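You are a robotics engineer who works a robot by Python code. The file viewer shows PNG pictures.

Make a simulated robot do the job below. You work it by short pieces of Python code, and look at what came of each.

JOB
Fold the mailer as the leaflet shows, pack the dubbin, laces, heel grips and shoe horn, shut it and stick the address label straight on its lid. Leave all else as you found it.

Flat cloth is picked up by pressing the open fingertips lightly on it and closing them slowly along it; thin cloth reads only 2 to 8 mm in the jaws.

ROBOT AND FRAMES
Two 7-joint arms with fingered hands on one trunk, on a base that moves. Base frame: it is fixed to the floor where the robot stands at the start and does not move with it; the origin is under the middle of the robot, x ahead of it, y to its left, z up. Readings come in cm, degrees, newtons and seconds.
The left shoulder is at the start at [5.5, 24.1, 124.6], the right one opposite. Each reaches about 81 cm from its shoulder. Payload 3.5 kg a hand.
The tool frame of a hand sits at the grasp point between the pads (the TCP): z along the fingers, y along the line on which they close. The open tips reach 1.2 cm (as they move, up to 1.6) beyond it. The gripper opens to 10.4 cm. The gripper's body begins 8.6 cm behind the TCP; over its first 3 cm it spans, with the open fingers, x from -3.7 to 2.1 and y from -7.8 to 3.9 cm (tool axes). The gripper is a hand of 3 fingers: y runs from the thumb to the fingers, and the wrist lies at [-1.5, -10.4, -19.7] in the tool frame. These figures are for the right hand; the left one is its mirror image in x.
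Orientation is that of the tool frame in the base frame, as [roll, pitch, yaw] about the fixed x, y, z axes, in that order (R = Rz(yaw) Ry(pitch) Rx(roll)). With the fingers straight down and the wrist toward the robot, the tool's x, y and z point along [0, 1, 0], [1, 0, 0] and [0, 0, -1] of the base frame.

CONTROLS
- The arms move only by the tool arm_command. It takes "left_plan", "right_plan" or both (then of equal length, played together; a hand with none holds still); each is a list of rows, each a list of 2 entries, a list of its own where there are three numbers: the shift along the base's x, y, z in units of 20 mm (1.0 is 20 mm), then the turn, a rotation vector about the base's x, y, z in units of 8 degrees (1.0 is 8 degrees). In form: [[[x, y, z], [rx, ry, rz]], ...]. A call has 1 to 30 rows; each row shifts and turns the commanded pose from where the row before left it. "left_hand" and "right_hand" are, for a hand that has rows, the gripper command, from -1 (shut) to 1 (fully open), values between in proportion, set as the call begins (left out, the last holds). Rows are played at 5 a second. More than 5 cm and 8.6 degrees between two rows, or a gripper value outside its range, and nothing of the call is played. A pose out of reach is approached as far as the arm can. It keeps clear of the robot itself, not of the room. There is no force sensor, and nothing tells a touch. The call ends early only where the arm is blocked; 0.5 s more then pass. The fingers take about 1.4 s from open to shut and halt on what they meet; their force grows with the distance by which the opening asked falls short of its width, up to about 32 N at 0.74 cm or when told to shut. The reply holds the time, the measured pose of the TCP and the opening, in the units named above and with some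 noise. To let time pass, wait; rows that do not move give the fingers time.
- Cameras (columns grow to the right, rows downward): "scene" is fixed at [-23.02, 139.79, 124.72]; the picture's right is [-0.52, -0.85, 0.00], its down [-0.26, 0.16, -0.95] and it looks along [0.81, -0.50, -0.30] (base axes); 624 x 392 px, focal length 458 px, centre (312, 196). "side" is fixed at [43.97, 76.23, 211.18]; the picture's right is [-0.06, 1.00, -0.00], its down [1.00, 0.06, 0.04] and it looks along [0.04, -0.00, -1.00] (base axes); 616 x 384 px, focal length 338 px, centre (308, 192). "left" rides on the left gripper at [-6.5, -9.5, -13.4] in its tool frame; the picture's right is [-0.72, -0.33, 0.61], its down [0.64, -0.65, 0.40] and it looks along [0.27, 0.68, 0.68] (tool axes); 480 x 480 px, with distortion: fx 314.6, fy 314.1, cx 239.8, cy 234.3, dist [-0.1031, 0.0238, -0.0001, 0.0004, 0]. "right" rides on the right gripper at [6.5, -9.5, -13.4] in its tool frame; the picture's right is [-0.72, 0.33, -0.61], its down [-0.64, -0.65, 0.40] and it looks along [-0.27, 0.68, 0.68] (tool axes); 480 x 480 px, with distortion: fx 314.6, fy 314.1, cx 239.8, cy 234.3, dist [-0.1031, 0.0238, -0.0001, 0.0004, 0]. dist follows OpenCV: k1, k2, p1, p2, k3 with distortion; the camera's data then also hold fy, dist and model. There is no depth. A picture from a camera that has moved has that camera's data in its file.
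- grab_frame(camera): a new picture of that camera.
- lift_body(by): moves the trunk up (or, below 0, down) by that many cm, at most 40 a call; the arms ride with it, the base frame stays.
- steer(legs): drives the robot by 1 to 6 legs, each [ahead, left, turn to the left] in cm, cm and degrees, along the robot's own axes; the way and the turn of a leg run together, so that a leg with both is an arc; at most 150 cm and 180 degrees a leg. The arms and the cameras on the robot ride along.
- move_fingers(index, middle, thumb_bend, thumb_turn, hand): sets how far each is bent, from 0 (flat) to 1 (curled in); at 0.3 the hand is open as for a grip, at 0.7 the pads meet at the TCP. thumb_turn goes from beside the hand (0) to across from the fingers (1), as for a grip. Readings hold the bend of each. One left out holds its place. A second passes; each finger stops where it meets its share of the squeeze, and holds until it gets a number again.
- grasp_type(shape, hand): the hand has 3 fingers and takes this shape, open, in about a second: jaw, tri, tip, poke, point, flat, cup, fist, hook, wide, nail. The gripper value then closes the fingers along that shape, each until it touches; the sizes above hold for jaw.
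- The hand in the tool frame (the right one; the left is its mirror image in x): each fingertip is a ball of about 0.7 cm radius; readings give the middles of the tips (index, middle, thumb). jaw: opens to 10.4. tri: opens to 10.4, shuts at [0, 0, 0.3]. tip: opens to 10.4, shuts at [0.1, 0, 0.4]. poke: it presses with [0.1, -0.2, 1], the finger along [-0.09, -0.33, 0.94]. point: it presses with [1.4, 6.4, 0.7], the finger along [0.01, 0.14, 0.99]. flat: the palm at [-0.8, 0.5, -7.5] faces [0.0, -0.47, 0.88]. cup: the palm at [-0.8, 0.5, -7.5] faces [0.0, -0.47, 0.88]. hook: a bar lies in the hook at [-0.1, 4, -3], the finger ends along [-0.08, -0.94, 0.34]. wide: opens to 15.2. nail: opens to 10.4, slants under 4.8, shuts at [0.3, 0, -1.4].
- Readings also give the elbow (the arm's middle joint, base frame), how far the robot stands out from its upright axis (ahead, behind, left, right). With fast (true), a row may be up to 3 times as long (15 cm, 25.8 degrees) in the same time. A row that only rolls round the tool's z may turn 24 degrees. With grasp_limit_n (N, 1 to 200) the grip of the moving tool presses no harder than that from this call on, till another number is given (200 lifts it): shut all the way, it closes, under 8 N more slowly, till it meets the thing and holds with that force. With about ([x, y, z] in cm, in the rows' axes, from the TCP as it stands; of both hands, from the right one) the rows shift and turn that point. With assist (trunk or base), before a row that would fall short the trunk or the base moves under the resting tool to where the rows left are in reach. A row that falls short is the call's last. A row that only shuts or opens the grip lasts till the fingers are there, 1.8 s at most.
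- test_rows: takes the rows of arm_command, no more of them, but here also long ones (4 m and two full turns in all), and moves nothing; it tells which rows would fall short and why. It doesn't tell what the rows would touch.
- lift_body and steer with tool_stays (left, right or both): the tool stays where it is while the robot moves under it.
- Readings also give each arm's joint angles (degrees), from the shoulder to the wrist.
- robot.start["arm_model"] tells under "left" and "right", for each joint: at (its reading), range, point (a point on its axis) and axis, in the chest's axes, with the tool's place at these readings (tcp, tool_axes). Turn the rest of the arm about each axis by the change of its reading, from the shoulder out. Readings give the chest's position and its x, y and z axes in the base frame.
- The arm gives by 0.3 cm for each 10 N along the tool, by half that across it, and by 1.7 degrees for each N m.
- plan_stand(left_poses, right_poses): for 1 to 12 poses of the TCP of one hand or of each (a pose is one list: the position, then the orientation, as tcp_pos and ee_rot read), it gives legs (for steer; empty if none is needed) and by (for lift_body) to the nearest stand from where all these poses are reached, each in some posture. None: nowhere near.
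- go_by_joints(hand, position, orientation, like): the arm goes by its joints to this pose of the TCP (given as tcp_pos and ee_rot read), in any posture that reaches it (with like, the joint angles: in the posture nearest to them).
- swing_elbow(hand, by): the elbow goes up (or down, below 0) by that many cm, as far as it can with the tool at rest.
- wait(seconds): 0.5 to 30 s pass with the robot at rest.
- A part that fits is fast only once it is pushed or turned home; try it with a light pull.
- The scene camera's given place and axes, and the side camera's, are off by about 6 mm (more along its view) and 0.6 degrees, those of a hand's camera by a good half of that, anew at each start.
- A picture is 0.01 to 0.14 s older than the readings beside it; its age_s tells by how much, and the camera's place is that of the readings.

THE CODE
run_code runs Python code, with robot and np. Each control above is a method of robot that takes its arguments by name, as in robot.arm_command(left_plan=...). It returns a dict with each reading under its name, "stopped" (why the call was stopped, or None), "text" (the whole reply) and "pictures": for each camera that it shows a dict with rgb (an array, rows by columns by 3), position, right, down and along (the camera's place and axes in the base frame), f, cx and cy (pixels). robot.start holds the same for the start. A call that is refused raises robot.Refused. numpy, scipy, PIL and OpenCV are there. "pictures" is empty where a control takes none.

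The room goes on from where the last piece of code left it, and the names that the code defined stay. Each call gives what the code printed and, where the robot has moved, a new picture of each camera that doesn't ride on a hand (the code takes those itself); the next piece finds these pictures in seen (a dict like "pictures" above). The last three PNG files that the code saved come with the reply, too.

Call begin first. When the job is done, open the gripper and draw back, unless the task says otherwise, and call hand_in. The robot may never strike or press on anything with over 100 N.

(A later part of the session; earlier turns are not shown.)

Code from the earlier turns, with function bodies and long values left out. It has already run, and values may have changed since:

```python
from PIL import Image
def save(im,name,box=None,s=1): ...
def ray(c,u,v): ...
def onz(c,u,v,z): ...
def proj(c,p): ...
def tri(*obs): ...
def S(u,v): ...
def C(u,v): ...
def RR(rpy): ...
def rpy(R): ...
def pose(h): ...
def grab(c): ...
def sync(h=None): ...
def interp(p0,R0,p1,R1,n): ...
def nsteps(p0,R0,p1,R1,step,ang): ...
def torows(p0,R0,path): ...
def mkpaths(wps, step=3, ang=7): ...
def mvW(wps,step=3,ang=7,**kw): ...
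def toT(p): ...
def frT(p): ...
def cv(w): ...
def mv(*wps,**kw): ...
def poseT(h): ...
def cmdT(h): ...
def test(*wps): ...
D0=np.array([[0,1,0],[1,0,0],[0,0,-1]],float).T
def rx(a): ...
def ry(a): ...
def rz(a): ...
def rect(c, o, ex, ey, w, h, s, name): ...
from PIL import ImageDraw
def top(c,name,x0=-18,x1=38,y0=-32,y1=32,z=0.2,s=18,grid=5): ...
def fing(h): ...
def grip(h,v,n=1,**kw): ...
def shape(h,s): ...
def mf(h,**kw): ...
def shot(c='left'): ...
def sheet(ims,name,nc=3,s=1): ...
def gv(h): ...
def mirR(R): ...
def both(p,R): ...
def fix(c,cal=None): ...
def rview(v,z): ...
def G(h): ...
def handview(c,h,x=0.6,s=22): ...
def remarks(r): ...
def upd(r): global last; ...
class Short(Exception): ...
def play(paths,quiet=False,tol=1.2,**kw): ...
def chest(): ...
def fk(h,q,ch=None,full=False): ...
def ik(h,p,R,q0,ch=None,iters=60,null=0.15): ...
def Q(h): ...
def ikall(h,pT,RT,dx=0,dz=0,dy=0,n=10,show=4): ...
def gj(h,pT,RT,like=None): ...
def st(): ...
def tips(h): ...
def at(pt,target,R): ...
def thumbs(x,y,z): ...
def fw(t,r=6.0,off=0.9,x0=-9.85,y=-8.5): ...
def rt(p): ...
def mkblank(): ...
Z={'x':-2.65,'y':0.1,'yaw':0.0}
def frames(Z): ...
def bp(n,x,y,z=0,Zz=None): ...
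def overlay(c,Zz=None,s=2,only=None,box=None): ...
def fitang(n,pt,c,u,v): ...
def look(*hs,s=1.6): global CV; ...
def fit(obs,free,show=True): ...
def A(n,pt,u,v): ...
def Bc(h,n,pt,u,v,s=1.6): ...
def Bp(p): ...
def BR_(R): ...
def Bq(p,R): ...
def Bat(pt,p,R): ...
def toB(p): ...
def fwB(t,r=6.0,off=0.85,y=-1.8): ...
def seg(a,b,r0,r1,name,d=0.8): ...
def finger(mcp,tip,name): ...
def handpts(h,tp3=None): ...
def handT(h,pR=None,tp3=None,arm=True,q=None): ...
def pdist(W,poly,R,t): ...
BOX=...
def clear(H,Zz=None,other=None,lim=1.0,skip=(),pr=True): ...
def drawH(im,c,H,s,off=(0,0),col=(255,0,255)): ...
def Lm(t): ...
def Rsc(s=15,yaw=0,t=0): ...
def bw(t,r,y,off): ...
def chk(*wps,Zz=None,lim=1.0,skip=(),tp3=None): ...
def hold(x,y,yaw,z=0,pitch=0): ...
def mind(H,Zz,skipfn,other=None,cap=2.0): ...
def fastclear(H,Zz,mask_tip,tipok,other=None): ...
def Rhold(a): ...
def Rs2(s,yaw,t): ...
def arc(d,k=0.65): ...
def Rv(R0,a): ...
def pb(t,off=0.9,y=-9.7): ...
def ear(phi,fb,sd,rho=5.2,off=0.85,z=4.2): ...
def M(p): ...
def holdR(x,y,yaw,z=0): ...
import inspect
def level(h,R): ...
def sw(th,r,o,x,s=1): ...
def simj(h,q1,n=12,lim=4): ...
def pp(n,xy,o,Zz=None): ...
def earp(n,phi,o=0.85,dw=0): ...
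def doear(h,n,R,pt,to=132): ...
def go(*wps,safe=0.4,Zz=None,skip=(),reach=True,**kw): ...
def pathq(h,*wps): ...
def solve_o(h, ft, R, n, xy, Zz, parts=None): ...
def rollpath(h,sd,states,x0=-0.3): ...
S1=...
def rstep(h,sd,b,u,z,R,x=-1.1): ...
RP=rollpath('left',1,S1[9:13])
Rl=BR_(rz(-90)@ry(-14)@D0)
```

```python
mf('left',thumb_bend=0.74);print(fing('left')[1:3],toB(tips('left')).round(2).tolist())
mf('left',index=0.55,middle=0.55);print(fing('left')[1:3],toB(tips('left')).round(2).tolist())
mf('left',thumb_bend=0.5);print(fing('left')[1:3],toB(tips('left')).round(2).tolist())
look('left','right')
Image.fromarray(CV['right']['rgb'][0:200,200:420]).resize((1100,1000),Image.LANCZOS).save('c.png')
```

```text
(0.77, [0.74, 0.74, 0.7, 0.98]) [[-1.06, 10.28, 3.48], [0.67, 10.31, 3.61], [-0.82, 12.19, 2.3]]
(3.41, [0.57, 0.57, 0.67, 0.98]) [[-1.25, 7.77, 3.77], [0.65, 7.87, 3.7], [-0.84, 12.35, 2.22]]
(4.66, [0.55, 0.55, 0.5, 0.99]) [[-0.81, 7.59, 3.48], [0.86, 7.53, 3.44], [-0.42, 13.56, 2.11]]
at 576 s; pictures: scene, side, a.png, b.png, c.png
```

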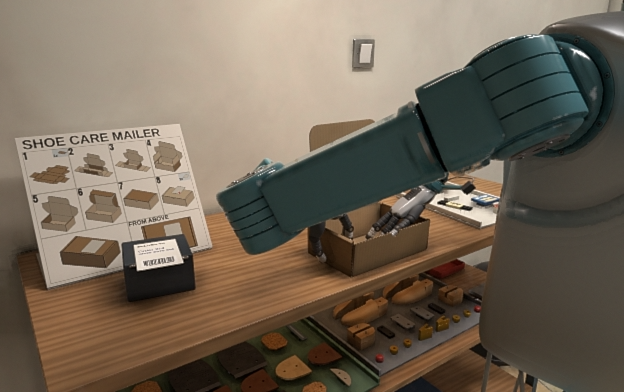

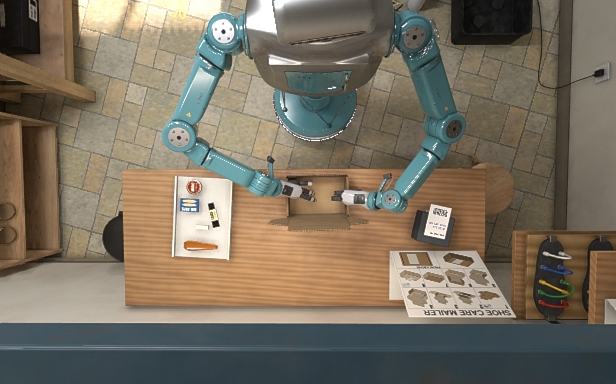

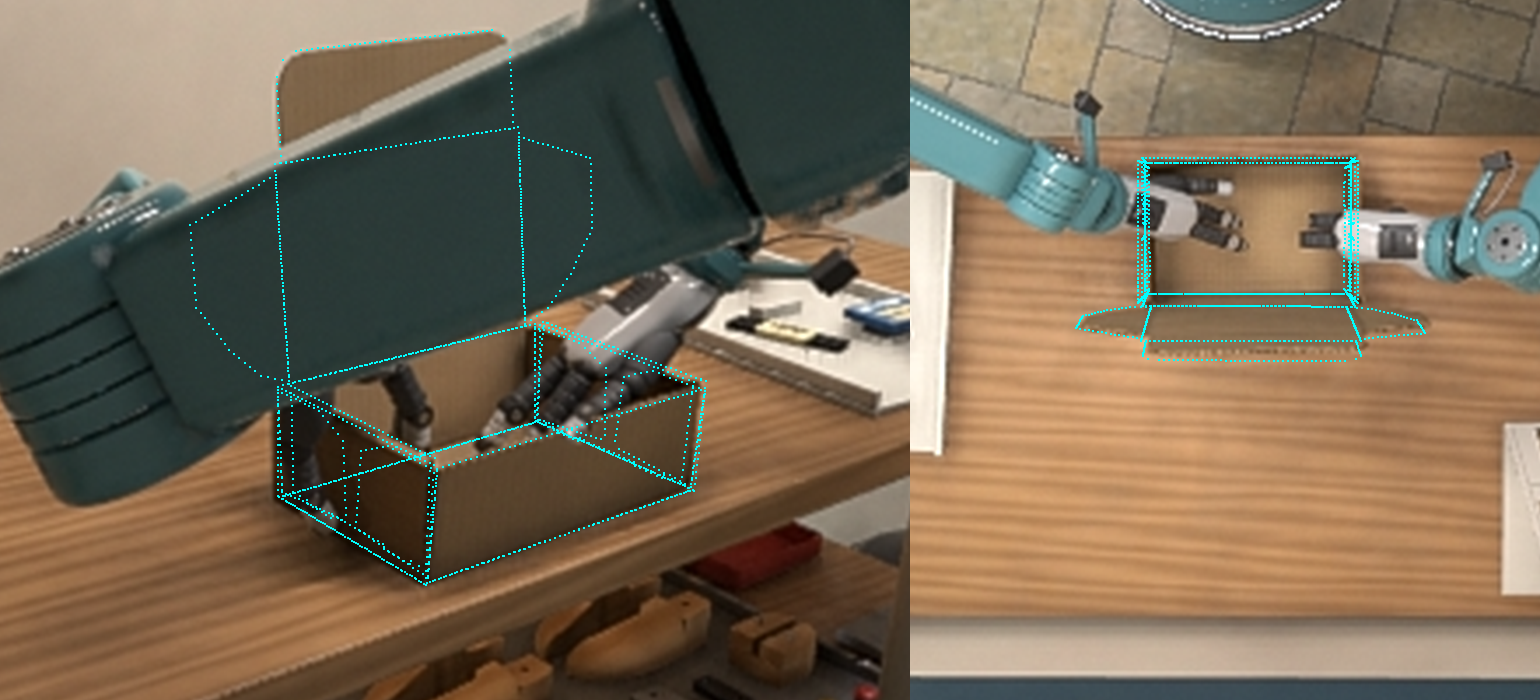

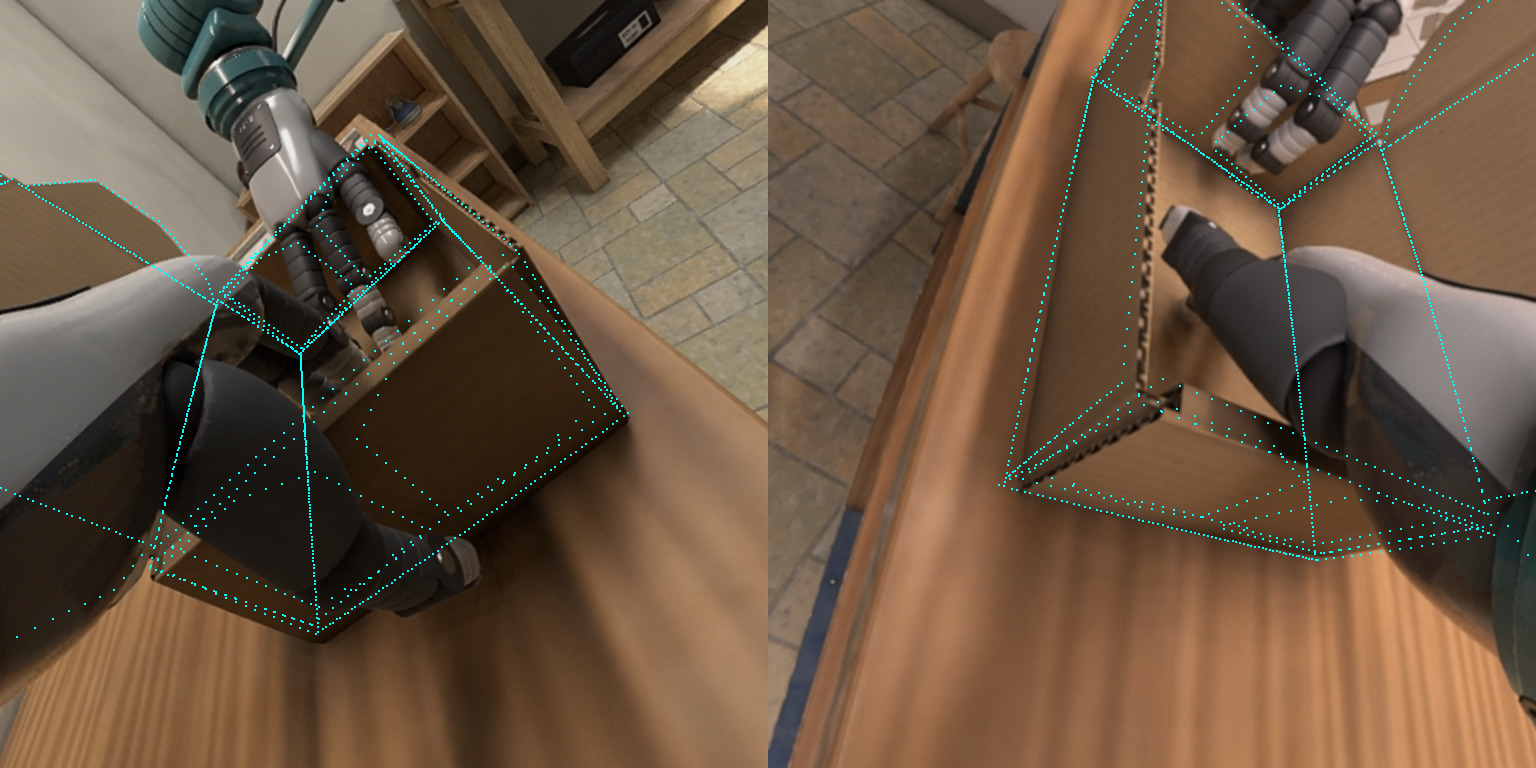

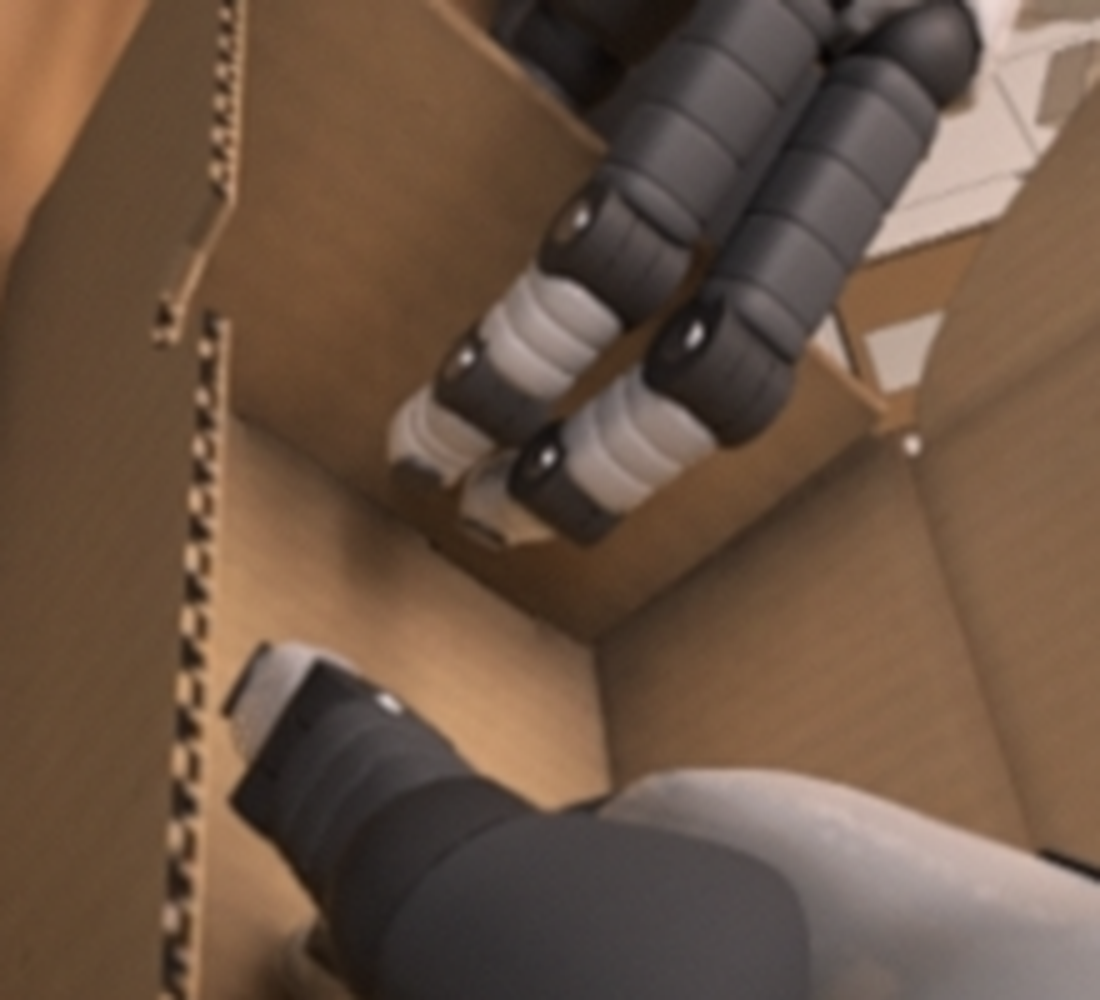

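```python
Z.update(x=-4.25,y=2.5,F=87,B=86.5,sL=89,iL=91)
pl,Rl_=cmdT('left');pr,Rr_=cmdT('right')
go({'left':(pl+[0,0,8],Rl_),'right':(pr+[0.8,0,3],Rr_)},safe=-0.3,skip=('floor','table'),step=2)
go({'left':(pl+[-3,10,13],Rl_),'right':(pr+[0,-6,12],rz(75)@ry(-3)@D0)},safe=0.2)
shape('right','jaw')
go({'right':([-6,-26,16],rz(60)@ry(0)@D0)})
st()
look('left','right')
```

```text
left at [-4.72 12.65 11.07] err [ 0.03 -0.15 -0.17] ang 0.5 w 4.65 t 577.8
right at [-6.73 -6.91  2.87] err [0.01 0.06 0.02] ang 0.3 w 4.03 t 577.8
left at [-7.76 22.62 16.27] err [-0.01 -0.19  0.03] ang 0.5 w 4.65 t 579.2
right at [ -7.38 -12.89  11.81] err [ 0.16  0.08 -0.04] ang 0.4 w 4.04 t 579.2
right at [ -6.02 -26.19  16.16] err [-0.02 -0.19  0.16] ang 0.1 w 10.35 t 581.7
base [-0.89, 75.44, 3.6] chest [-51.08   2.63  38.94] [-30.3, 45.1]
left [-7.75 22.61 16.26] [ 70.   54.2 -61.7  90.9 119.2 -70.2 -63.9] elbow [-31.23  49.61  30.7 ]
right [ -6.02 -26.19  16.16] [ 95.2  68.  -93.   99.8 -70.9  53.5 144.6] elbow [-35.28 -48.34  38.2 ]
at 582 s; pictures: scene, side, a.png, b.png
```

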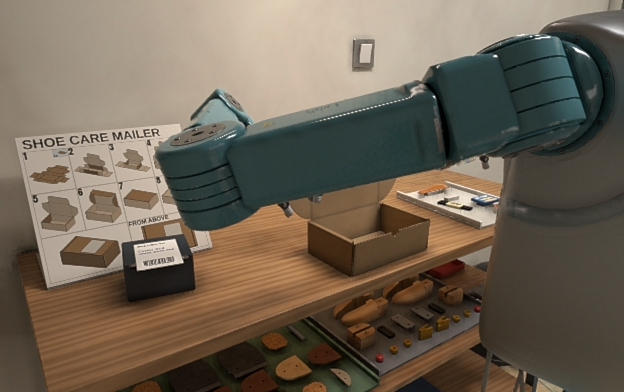

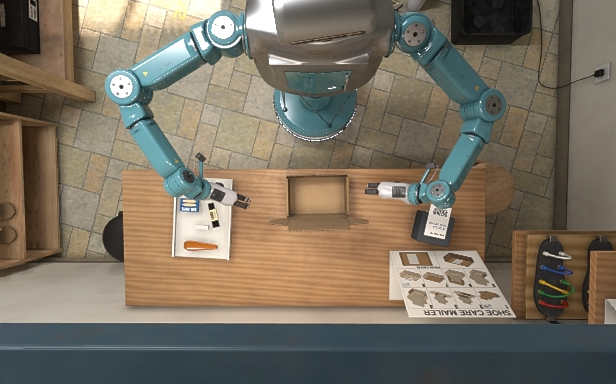

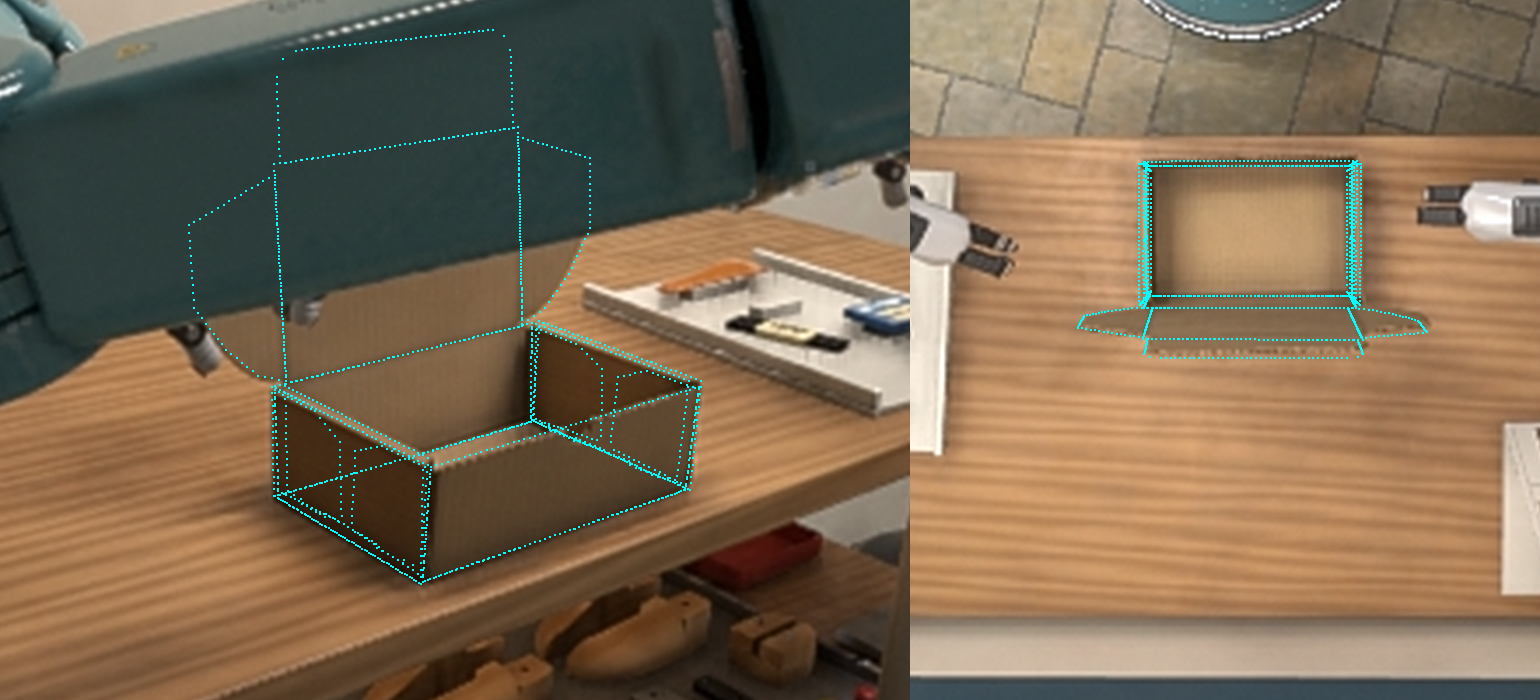

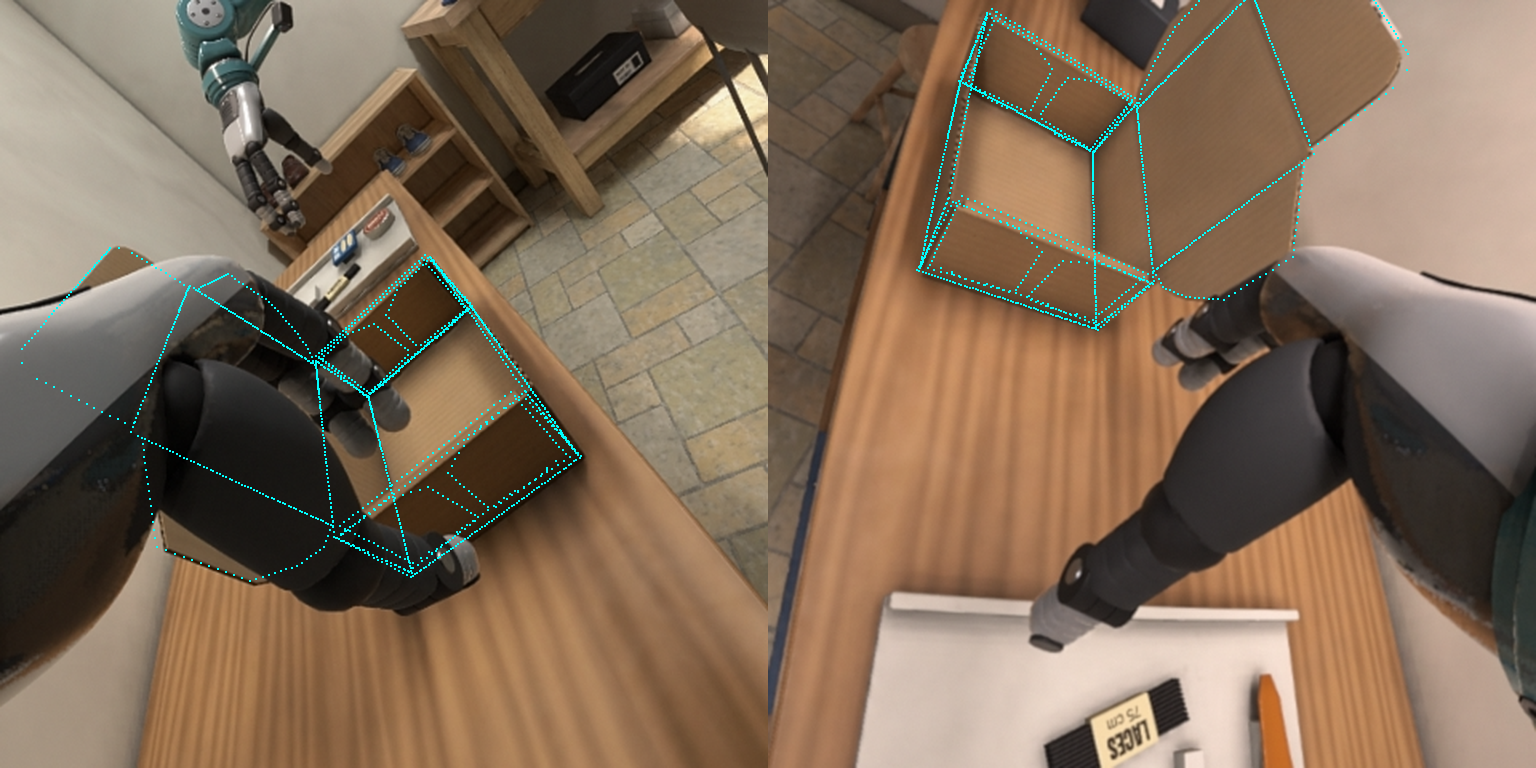

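```python
go({'left':([-14,36,17],rz(-60)@ry(-10)@D0),'right':([-10,-36,19],rz(60)@D0)})
st()
q=np.array(Q('right'));q1=q.copy();q1[4]+=180;q1[5]*=-1;q1[6]-=180;print(q1)
if simj('right',q1,n=16,lim=8)>4: gj('right',*cmdT('right'),like=q1)
r=upd(robot.steer(legs=[[7,-11,0]]));sync();st();print(r['stopped'])
```

```text
left at [-13.81  35.69  16.94] err [ 0.19 -0.31 -0.06] ang 0.4 w 4.59 t 583.3
right at [-10.05 -35.82  19.  ] err [-0.05  0.18  0.  ] ang 0.2 w 10.35 t 583.3
base [-0.89, 75.44, 3.6] chest [-51.06   2.62  38.94] [-30.3, 45.1]
left [-13.81  35.69  16.94] [ 58.2  88.4 -58.1 112.4 121.5 -49.1 -51.3] elbow [-46.11  56.78  38.  ]
right [-10.05 -35.82  19.  ] [ 95.7  81.3 -88.5  97.5 -62.6  64.1 129.9] elbow [-41.48 -50.8   38.52]
[ 95.7  81.3 -88.5  97.5 117.4 -64.1 -50.1]
simj {}
right [-10.   -36.01  19.03] [ 97.5  81.4 -89.1  97.3 117.7 -65.2 -49.9]
base [6.93, 65.02, 3.3] chest [-43.76  -8.59  38.43] [-29.8, 45.6]
left [-6.74 24.47 16.98] [ 59.   88.8 -57.9 112.8 121.7 -49.7 -50.7] elbow [-38.4   45.56  37.72]
right [ -2.97 -46.99  19.05] [ 97.5  81.4 -89.1  97.4 117.5 -65.1 -49.7] elbow [-34.44 -61.68  38.15]
None
at 590 s; pictures: scene, side
```

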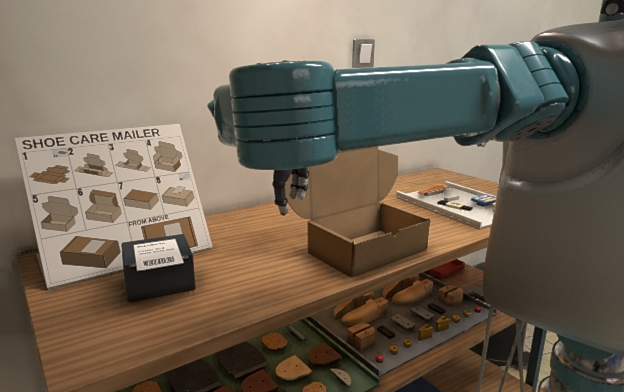

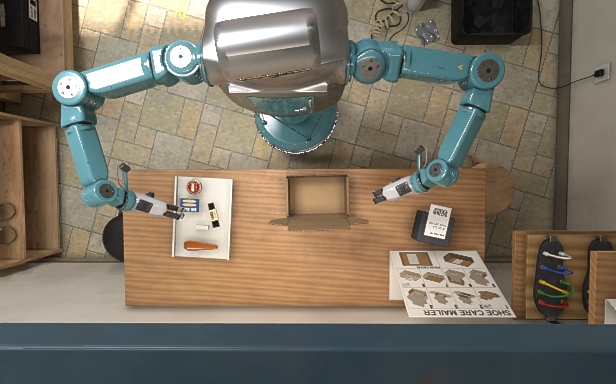

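```python
TV=[G('right')]
go({'right':([-2,-53,12],rz(35)@ry(8)@D0)});TV.append(G('right'))
go({'right':([10,-54,11],rz(50)@ry(5)@D0)});TV.append(G('right'))
go({'right':([4,-50,10],rz(10)@ry(0)@D0)});TV.append(G('right'))
st()
for k in (0,1):
    Image.fromarray(np.hstack([np.array(Image.fromarray(c['rgb']).resize((768,768),Image.LANCZOS)) for c in TV[2*k:2*k+2]])).save('ab'[k]+'.png')
```

```text
right at [ -2.1  -53.16  12.  ] err [-0.1  -0.16  0.  ] ang 0.2 w 10.35 t 591.0
right at [  9.91 -54.31  11.11] err [-0.09 -0.31  0.11] ang 0.1 w 10.35 t 592.7
right at [  3.91 -50.45   9.96] err [-0.09 -0.45 -0.04] ang 0.2 w 10.35 t 594.3
base [6.96, 64.98, 3.3] chest [-44.19  -8.49  39.25] [-30.6, 44.8]
left [-6.77 24.48 16.99] [ 57.6  88.  -58.1 112.1 121.3 -48.9 -51.6] elbow [-38.52  45.76  37.9 ]
right [  3.91 -50.45   9.96] [  92.3   75.6 -101.9   97.    75.2  -37.9   18.9] elbow [-32.16 -60.94  37.49]
at 594 s; pictures: scene, side, a.png, b.png
```

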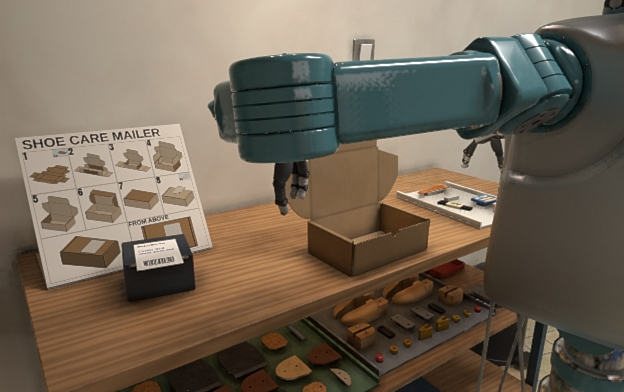

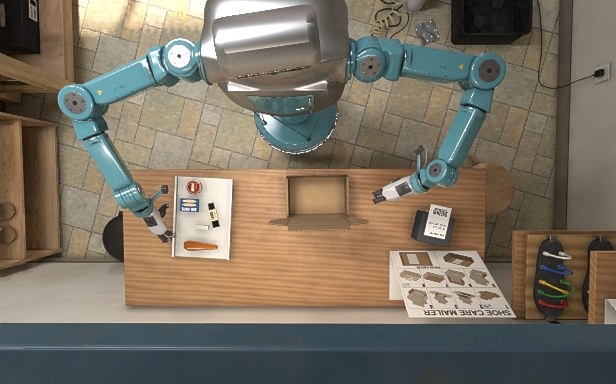

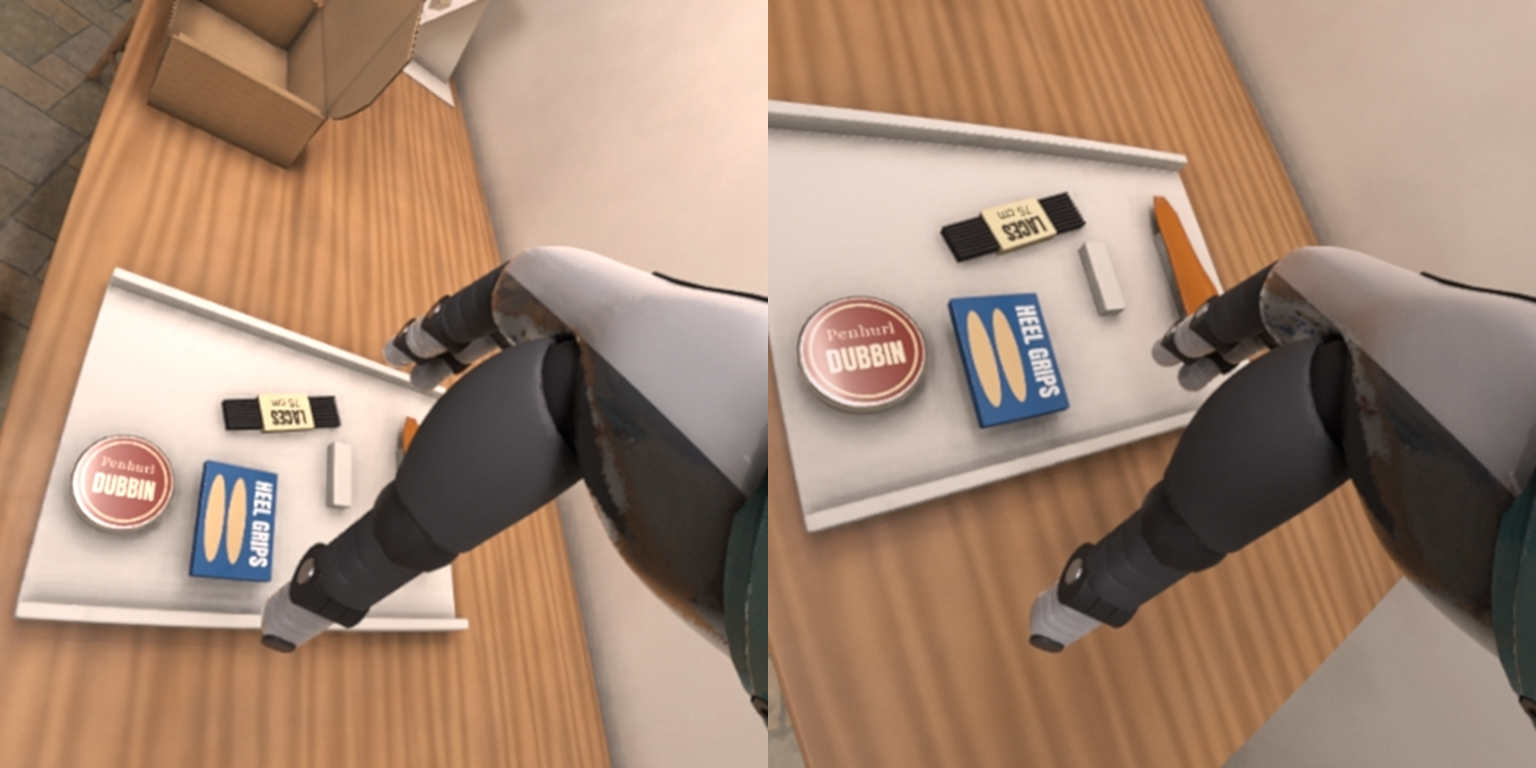

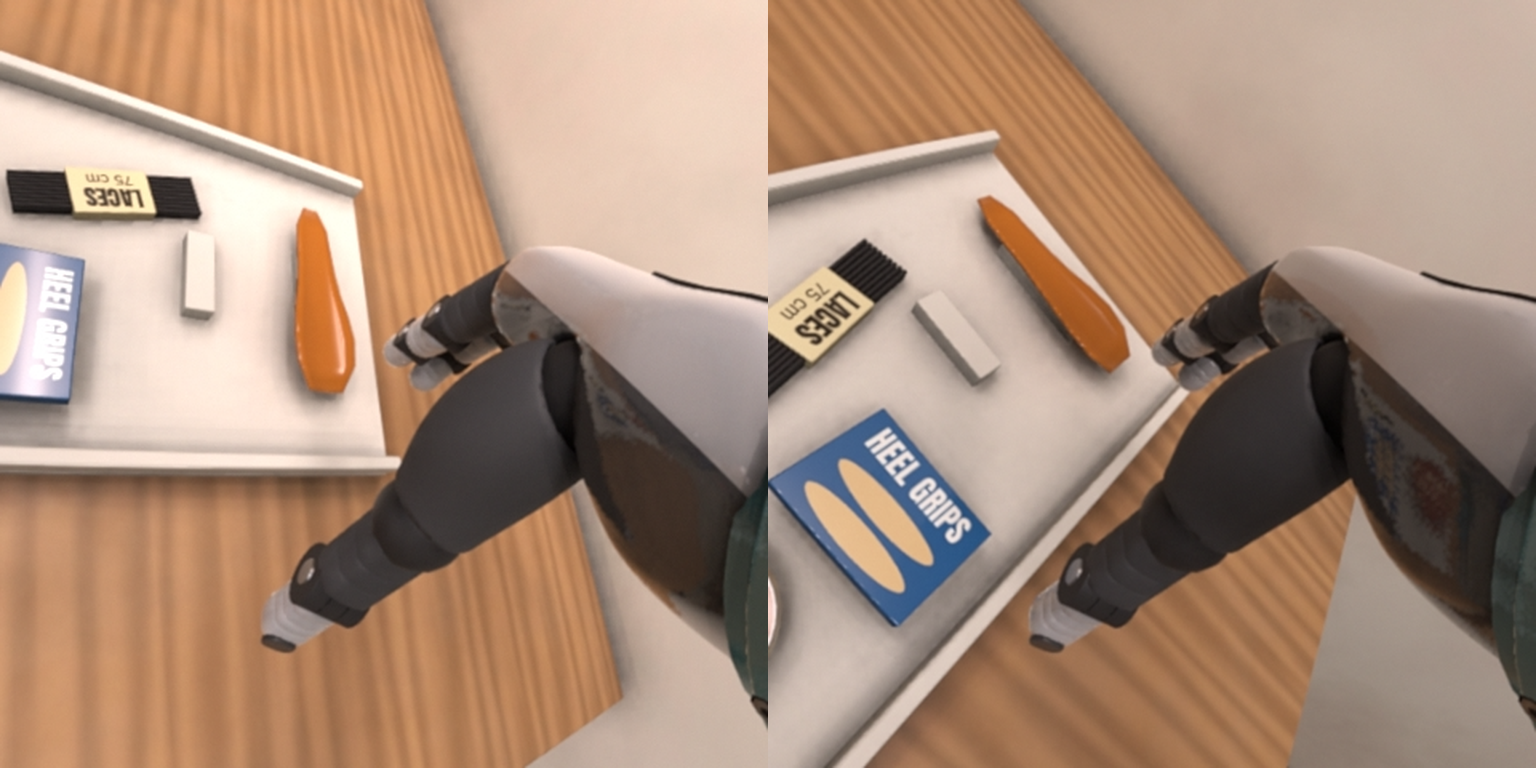

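```python
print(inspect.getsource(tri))
def t3(name,**o):
    obs=[]
    for k,(u,v) in o.items():
        i=int(k[1]);obs.append((TV[i],((u%768 if u<768 else u-768)/1.6-0.5,v/1.6-0.5)))
    A_=np.zeros((3,3));b_=np.zeros(3)
    for c,uv in obs:
        d=ray(c,*uv);d=d/np.linalg.norm(d);M_=np.eye(3)-np.outer(d,d);A_+=M_;b_+=M_@c['position']
    X=np.linalg.solve(A_,b_);print(name,toT(X).round(2),[round(float(np.linalg.norm(proj(c,X)[0]-uv)),1) for c,uv in obs]);return toT(X)
H1=t3('hg NW',v0=(205,461),v1=(951,300),v3=(770,481));H2=t3('hg NE',v0=(277,475),v1=(1037,292),v2=(86,261),v3=(885,409))
H3=t3('hg SE',v0=(271,580),v1=(1069,406),v2=(69,401),v3=(991,534));H4=t3('hg SW',v0=(191,575),v1=(980,425),v3=(896,625))
t3('band',v0=(258,394),v1=(982,211),v2=(66,167));t3('band',v0=(307,396),v1=(1036,197),v2=(146,173),v3=(827,266));t3('band',v0=(313,428),v1=(1056,232),v2=(156,216),v3=(874,301));t3('band',v0=(264,431),v1=(1003,250),v2=(74,215),v3=(811,361))
t3('lace',v0=(222,400),v1=(941,227),v2=(7,170));t3('lace',v0=(226,431),v1=(958,260),v2=(10,210));t3('lace',v0=(334,396),v1=(1068,193),v2=(191,178),v3=(865,240));t3('lace',v0=(341,427),v1=(1085,223),v2=(201,216),v3=(907,272))
t3('horn n',v0=(411,418),v1=(1160,197),v2=(309,210),v3=(984,198));t3('horn w',v2=(325,392),v3=(1121,364))
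t3('blk',v0=(332,442),v2=(188,231),v3=(917,301));t3('blk',v0=(351,505),v2=(214,312),v3=(999,364))
t3('dub',v0=(122,481),v1=(862,349))
t3('tray',v1=(1178,176),v2=(353,203),v3=(995,154));t3('rim',v1=(1186,157),v2=(362,182),v3=(994,131))
ims=[]
top(TV[1],'a.png',-13,22,-53,-28,z=2.2,s=28,grid=2);top(TV[2],'b.png',-3,22,-53,-28,z=2.0,s=36,grid=2)
```

```text
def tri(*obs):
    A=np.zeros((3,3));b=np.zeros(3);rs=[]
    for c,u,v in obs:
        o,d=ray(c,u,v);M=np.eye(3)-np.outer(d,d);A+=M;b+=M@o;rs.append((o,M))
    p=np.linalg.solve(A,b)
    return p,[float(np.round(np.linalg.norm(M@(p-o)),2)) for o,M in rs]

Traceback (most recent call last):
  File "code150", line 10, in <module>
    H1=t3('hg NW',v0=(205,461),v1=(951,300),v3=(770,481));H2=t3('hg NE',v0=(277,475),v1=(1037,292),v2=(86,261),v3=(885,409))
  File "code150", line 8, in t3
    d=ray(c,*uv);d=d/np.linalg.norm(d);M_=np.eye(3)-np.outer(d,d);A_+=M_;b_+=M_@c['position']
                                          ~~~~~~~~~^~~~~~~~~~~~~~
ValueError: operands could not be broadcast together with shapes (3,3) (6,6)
at 594 s; pictures: none, as the robot has not moved
```

```python
def t3(name,**o):
    obs=[(TV[int(k[1])],(u%768)/1.6-0.5,v/1.6-0.5) for k,(u,v) in o.items()]
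    X,rs=tri(*obs);print(name,toT(X).round(2),rs);return toT(X)
H1=t3('hg NW',v0=(205,461),v1=(951,300),v3=(770,481));H2=t3('hg NE',v0=(277,475),v1=(1037,292),v2=(86,261),v3=(885,409))
H3=t3('hg SE',v0=(271,580),v1=(1069,406),v2=(69,401),v3=(991,534));H4=t3('hg SW',v0=(191,575),v1=(980,425),v3=(896,625))
t3('band',v0=(258,394),v1=(982,211),v2=(66,167));t3('band',v0=(307,396),v1=(1036,197),v2=(146,173),v3=(827,266));t3('band',v0=(313,428),v1=(1056,232),v2=(156,216),v3=(874,301));t3('band',v0=(264,431),v1=(1003,250),v2=(74,215),v3=(811,361))
t3('lace',v0=(222,400),v1=(941,227),v2=(7,170));t3('lace',v0=(226,431),v1=(958,260),v2=(10,210));t3('lace',v0=(334,396),v1=(1068,193),v2=(191,178),v3=(865,240));t3('lace',v0=(341,427),v1=(1085,223),v2=(201,216),v3=(907,272))
t3('horn n',v0=(411,418),v1=(1160,197),v2=(309,210),v3=(984,198));t3('horn w',v2=(325,392),v3=(1121,364))
t3('blk',v0=(332,442),v2=(188,231),v3=(917,301));t3('blk',v0=(351,505),v2=(214,312),v3=(999,364))
t3('dub',v0=(122,481),v1=(862,349))
t3('tray',v1=(1178,176),v2=(353,203),v3=(995,154));t3('rim',v1=(1186,157),v2=(362,182),v3=(994,131))
top(TV[1],'a.png',-13,22,-53,-28,z=2.2,s=28,grid=2);top(TV[2],'b.png',-3,22,-53,-28,z=2.0,s=36,grid=2)
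```

```text
hg NW [ -3.22 -42.51   2.97] [0.09, 0.07, 0.02]
hg NE [  1.93 -42.59   2.49] [0.09, 0.11, 0.11, 0.2]
hg SE [  1.48 -49.47   2.52] [0.17, 0.03, 0.11, 0.19]
hg SW [ -3.65 -49.18   2.93] [0.07, 0.07, 0.01]
band [  0.94 -36.14   1.13] [0.09, 0.09, 0.02]
band [  4.92 -35.41   1.33] [0.03, 0.1, 0.05, 0.13]
band [  5.64 -37.9    1.  ] [0.05, 0.12, 0.1, 0.05]
band [  1.5  -38.94   1.02] [0.07, 0.1, 0.08, 0.08]
lace [ -1.7  -37.03   0.88] [0.05, 0.02, 0.04]
lace [ -1.32 -39.33   0.92] [0.03, 0.06, 0.04]
lace [  7.53 -34.88   1.23] [0.13, 0.09, 0.05, 0.17]
lace [  8.16 -37.34   1.09] [0.03, 0.11, 0.06, 0.09]
horn n [ 15.11 -35.62   2.02] [0.13, 0.11, 0.02, 0.14]
horn w [ 14.38 -48.53   2.07] [0.06, 0.06]
blk [  7.18 -38.97   1.39] [0.12, 0.09, 0.12]
blk [  8.42 -43.92   1.49] [0.19, 0.07, 0.22]
dub [ -7.72 -44.03   1.98] [0.0, 0.0]
tray [ 20.29 -32.24   0.35] [0.02, 0.01, 0.02]
rim [ 20.21 -31.47   1.89] [0.09, 0.06, 0.14]
at 594 s; pictures: a.png, b.png
```

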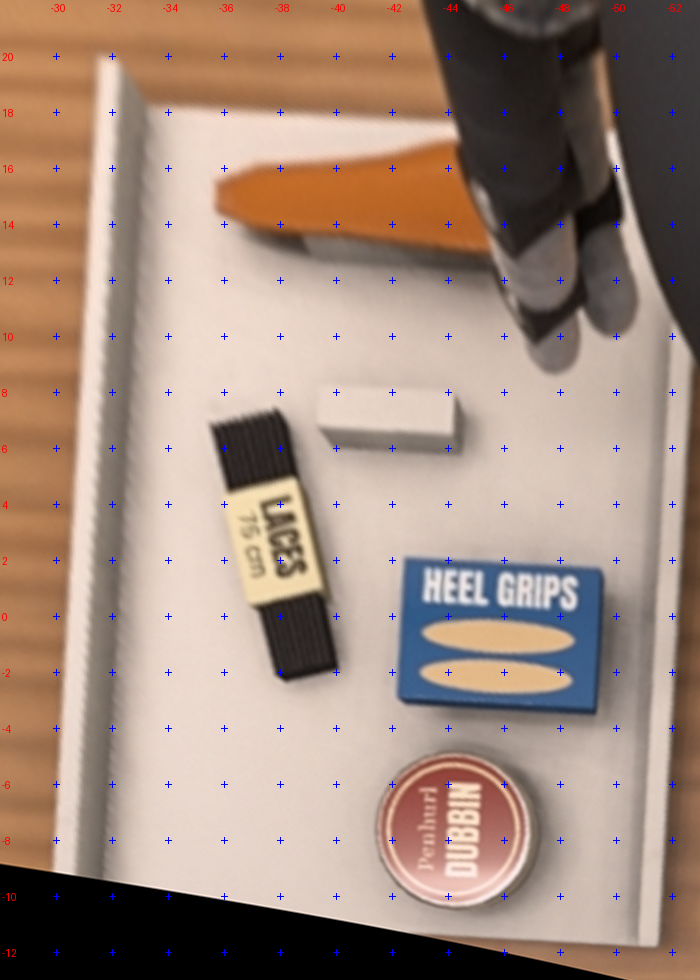

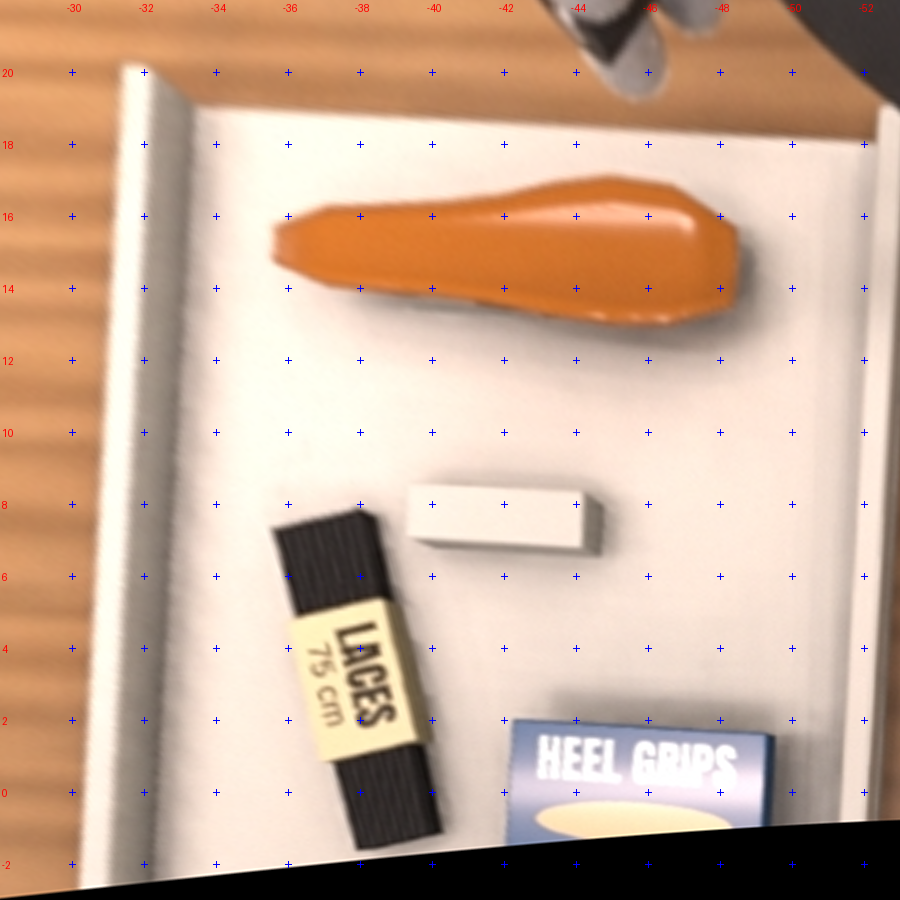

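```python
def jawtp(w): y=w/2+0.7;return [[0.6,y,0.4],[-1.1,y,0.4],[0,-y-0.08,0.3]]
BOX['tray']=([-12,-52,0],[21,-29.5,0.35]);BOX['rimL']=([-12,-32.3,0],[21,-29.8,1.95]);BOX['rimR']=([-12,-53,0],[21,-50.7,1.95])
Z['lid']=0
for nm_,p,R,w in [('dub',[3.4,4,1.6],rz(78)@D0,6.5),('dub',[3.4,3.6,1.6],rz(75)@D0,6.5),('lace',[-2.3,3.2,1.3],ry(12)@D0,3.3),('lace',[-2.3,3.2,1.3],ry(16)@D0,3.3),('hg',[3.0,-3.6,1.5],rz(82)@D0,6.1),('horn',[-2.2,-2.4,2],ry(12)@D0,4.1)]:
    print(nm_,end='');clear(handT('right',Bq(p,R),tp3=jawtp(w)),None,handT('left'),lim=1.5,skip=('floor','table'));ikall('right',*Bq(p,R),n=4,show=1)
c=robot.start['pictures']['side']['rgb'];Image.fromarray(c[165:270,160:250]).resize((720,840),Image.LANCZOS).save('c.png')
```

```text
dub    {'idx2/iL': 0.6, 'idx1/iL': 0.6, 'mid1/B': 0.7, 'mid2/B': 0.7, 'palm/lid': 0.8, 'mid1/lid': 0.9, 'idx1/eBL': 0.9, 'midT/B': 1.0, 'wrist/lid': 1.0, 'wrist/tuck': 1.0, 'idx2/eBL': 1.0, 'mid1/iL': 1.0, 'mid2/iL': 1.0, 'idx1/sL': 1.2, 'mid1/eBL': 1.3, 'mid2/eBL': 1.3, 'idx2/sL': 1.3, 'idx1/pL': 1.4}
   right [ 70.  -3. -85.  62.  73. -48. -17.] margin 20 elbow [-15. -28.  26.]
dub    {'mid1/B': 0.4, 'mid2/B': 0.5, 'mid1/lid': 0.7, 'palm/lid': 0.7, 'midT/B': 0.8, 'idx1/iL': 1.0, 'idx2/iL': 1.1, 'idx1/eBL': 1.3, 'idx2/eBL': 1.4, 'mid1/iL': 1.5}
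   right [ 70.  -2. -85.  65.  70. -47. -11.] margin 21 elbow [-15. -29.  26.]
lace    {'th2/F': -0.1, 'thT/F': 0.1, 'th1/F': 1.2}
   right [ 70. -12. -93.  74.  39. -85.  90.] margin 11 elbow [-16. -23.  26.]
lace    {'th2/F': 0.1, 'thT/F': 0.2}
   right [ 72. -13. -92.  71.  45. -84.  87.] margin 10 elbow [-16. -23.  27.]
hg    {'wrist/dR': 0.7, 'th2/iR': 0.8, 'thT/iR': 1.0, 'th2/eBR': 1.2, 'wrist/lid': 1.3, 'thT/eBR': 1.3, 'mid1/B': 1.4, 'mid2/B': 1.4, 'palm/lid': 1.4, 'th2/sR': 1.4, 'fore/dR': 1.5}
   right [ 70.  11. -84.  76.  78. -49. -23.] margin 34 elbow [-15. -36.  26.]
horn    {'th2/F': -0.2, 'thT/F': -0.1, 'th1/F': 1.3}
   right [ 74.  -1. -95.  88.  42. -86.  93.] margin 22 elbow [-15. -29.  27.]
at 594 s; pictures: c.png
```

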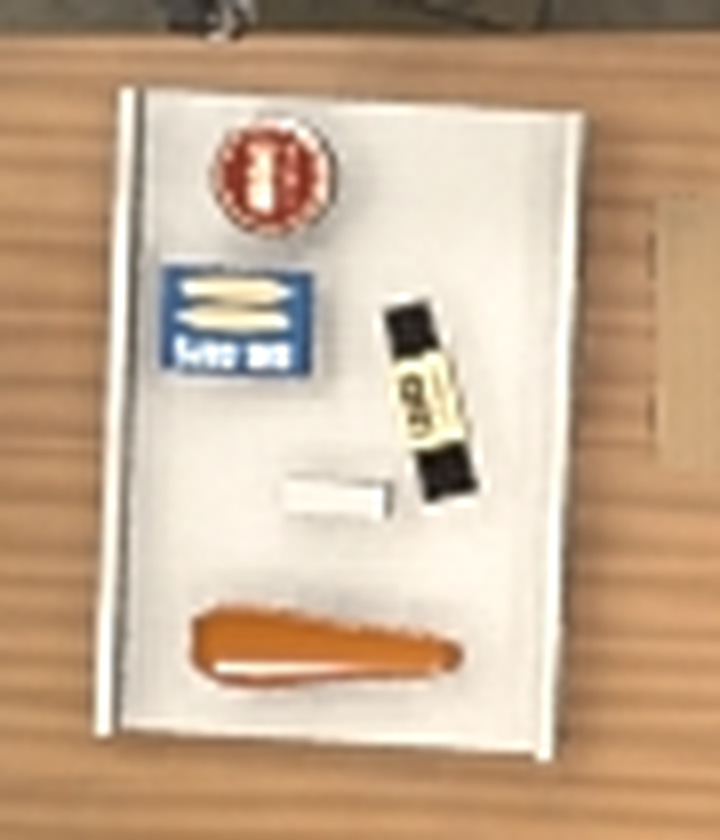

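```python
def opn(h,w,**kw): return grip(h,float(np.clip(w/5.2-1,-1,1)),n=2,**kw)
opn('right',7.6,grasp_limit_n=200)
Rg=rz(82)@D0
dub=np.array([-7.72,-44.05,1.8])
go({'right':(dub+[0,0,8],Rg)},{'right':(dub+[0,0,4],Rg)})
print(fing('right'))
c=G('right');TV.append(c)
def mark(c,pts,s=1.6,col=(0,255,0)):
    I=Image.fromarray(c['rgb']).resize((int(c['rgb'].shape[1]*s),int(c['rgb'].shape[0]*s)),Image.LANCZOS);d=ImageDraw.Draw(I)
    for u,v in (proj(c,frT(np.array(pts,float)))+0.5)*s: d.rectangle([u-1,v-1,u+1,v+1],fill=col)
    return np.array(I)
a_=np.radians(np.arange(0,360,10));circ=lambda c_,r,z:np.c_[c_[0]+r*np.cos(a_),c_[1]+r*np.sin(a_),0*a_+z]
Image.fromarray(mark(c,np.vstack([circ(dub,2.75,2.1),circ(dub,2.75,0.35)]))).save('a.png')
```

```text
right at [ -7.61 -44.2    5.81] err [ 0.11 -0.15  0.01] ang 0.4 w 7.79 t 598.5
('jaw', 7.79, [0.41, 0.41, 0.4, 0.99], [[0.57, 4.53, 0.44], [-1.01, 4.53, 0.43], [0.06, -4.67, 0.33]])
at 599 s; pictures: scene, side, a.png
```

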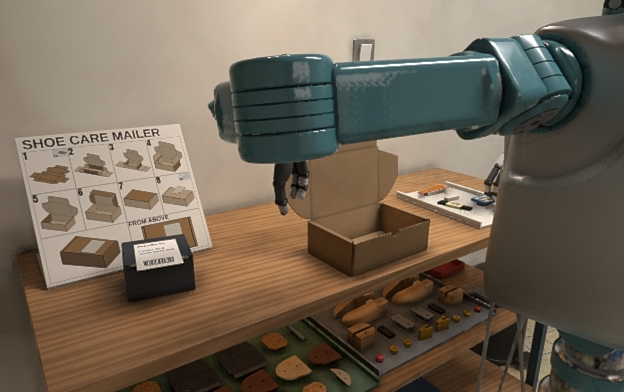

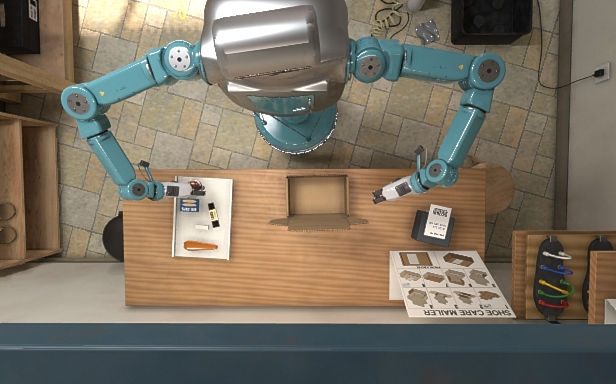

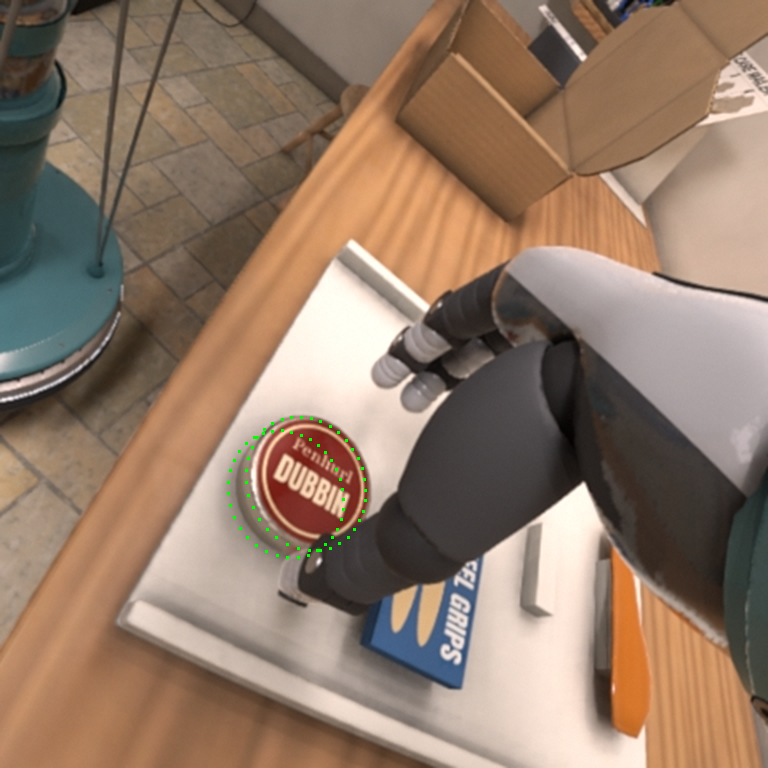

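```python
mv({'right':(dub+[-0.15,0.1,0.05],Rg)},step=1.5)
grip('right',-1,n=2,grasp_limit_n=12);print(fing('right'))
mv({'right':(dub+[-0.15,0.1,2.5],Rg)},step=0.8);mv({'right':(dub+[0,3,10.5],Rg)},step=2.5);print(fing('right'))
look('right')
```

```text
right at [ -7.88 -44.08   2.  ] err [-0.01 -0.13  0.15] ang 0.4 w 7.72 t 599.4
('jaw', 6.58, [0.46, 0.44, 0.44, 0.99], [[0.7, 3.84, 0.37], [-1.1, 4.03, 0.39], [-0.01, -4.12, 0.22]])
right at [ -8.   -43.96   4.07] err [-0.13 -0.01 -0.23] ang 0.2 w 4.89 t 602.2
right at [ -7.9  -40.99  12.25] err [-0.18  0.06 -0.05] ang 0.2 w 4.89 t 603.5
('jaw', 4.89, [0.52, 0.52, 0.52, 1.0], [[0.7, 2.99, 0.41], [-1.18, 3.07, 0.38], [0.03, -3.43, 0.33]])
at 603 s; pictures: scene, side, a.png, b.png
```

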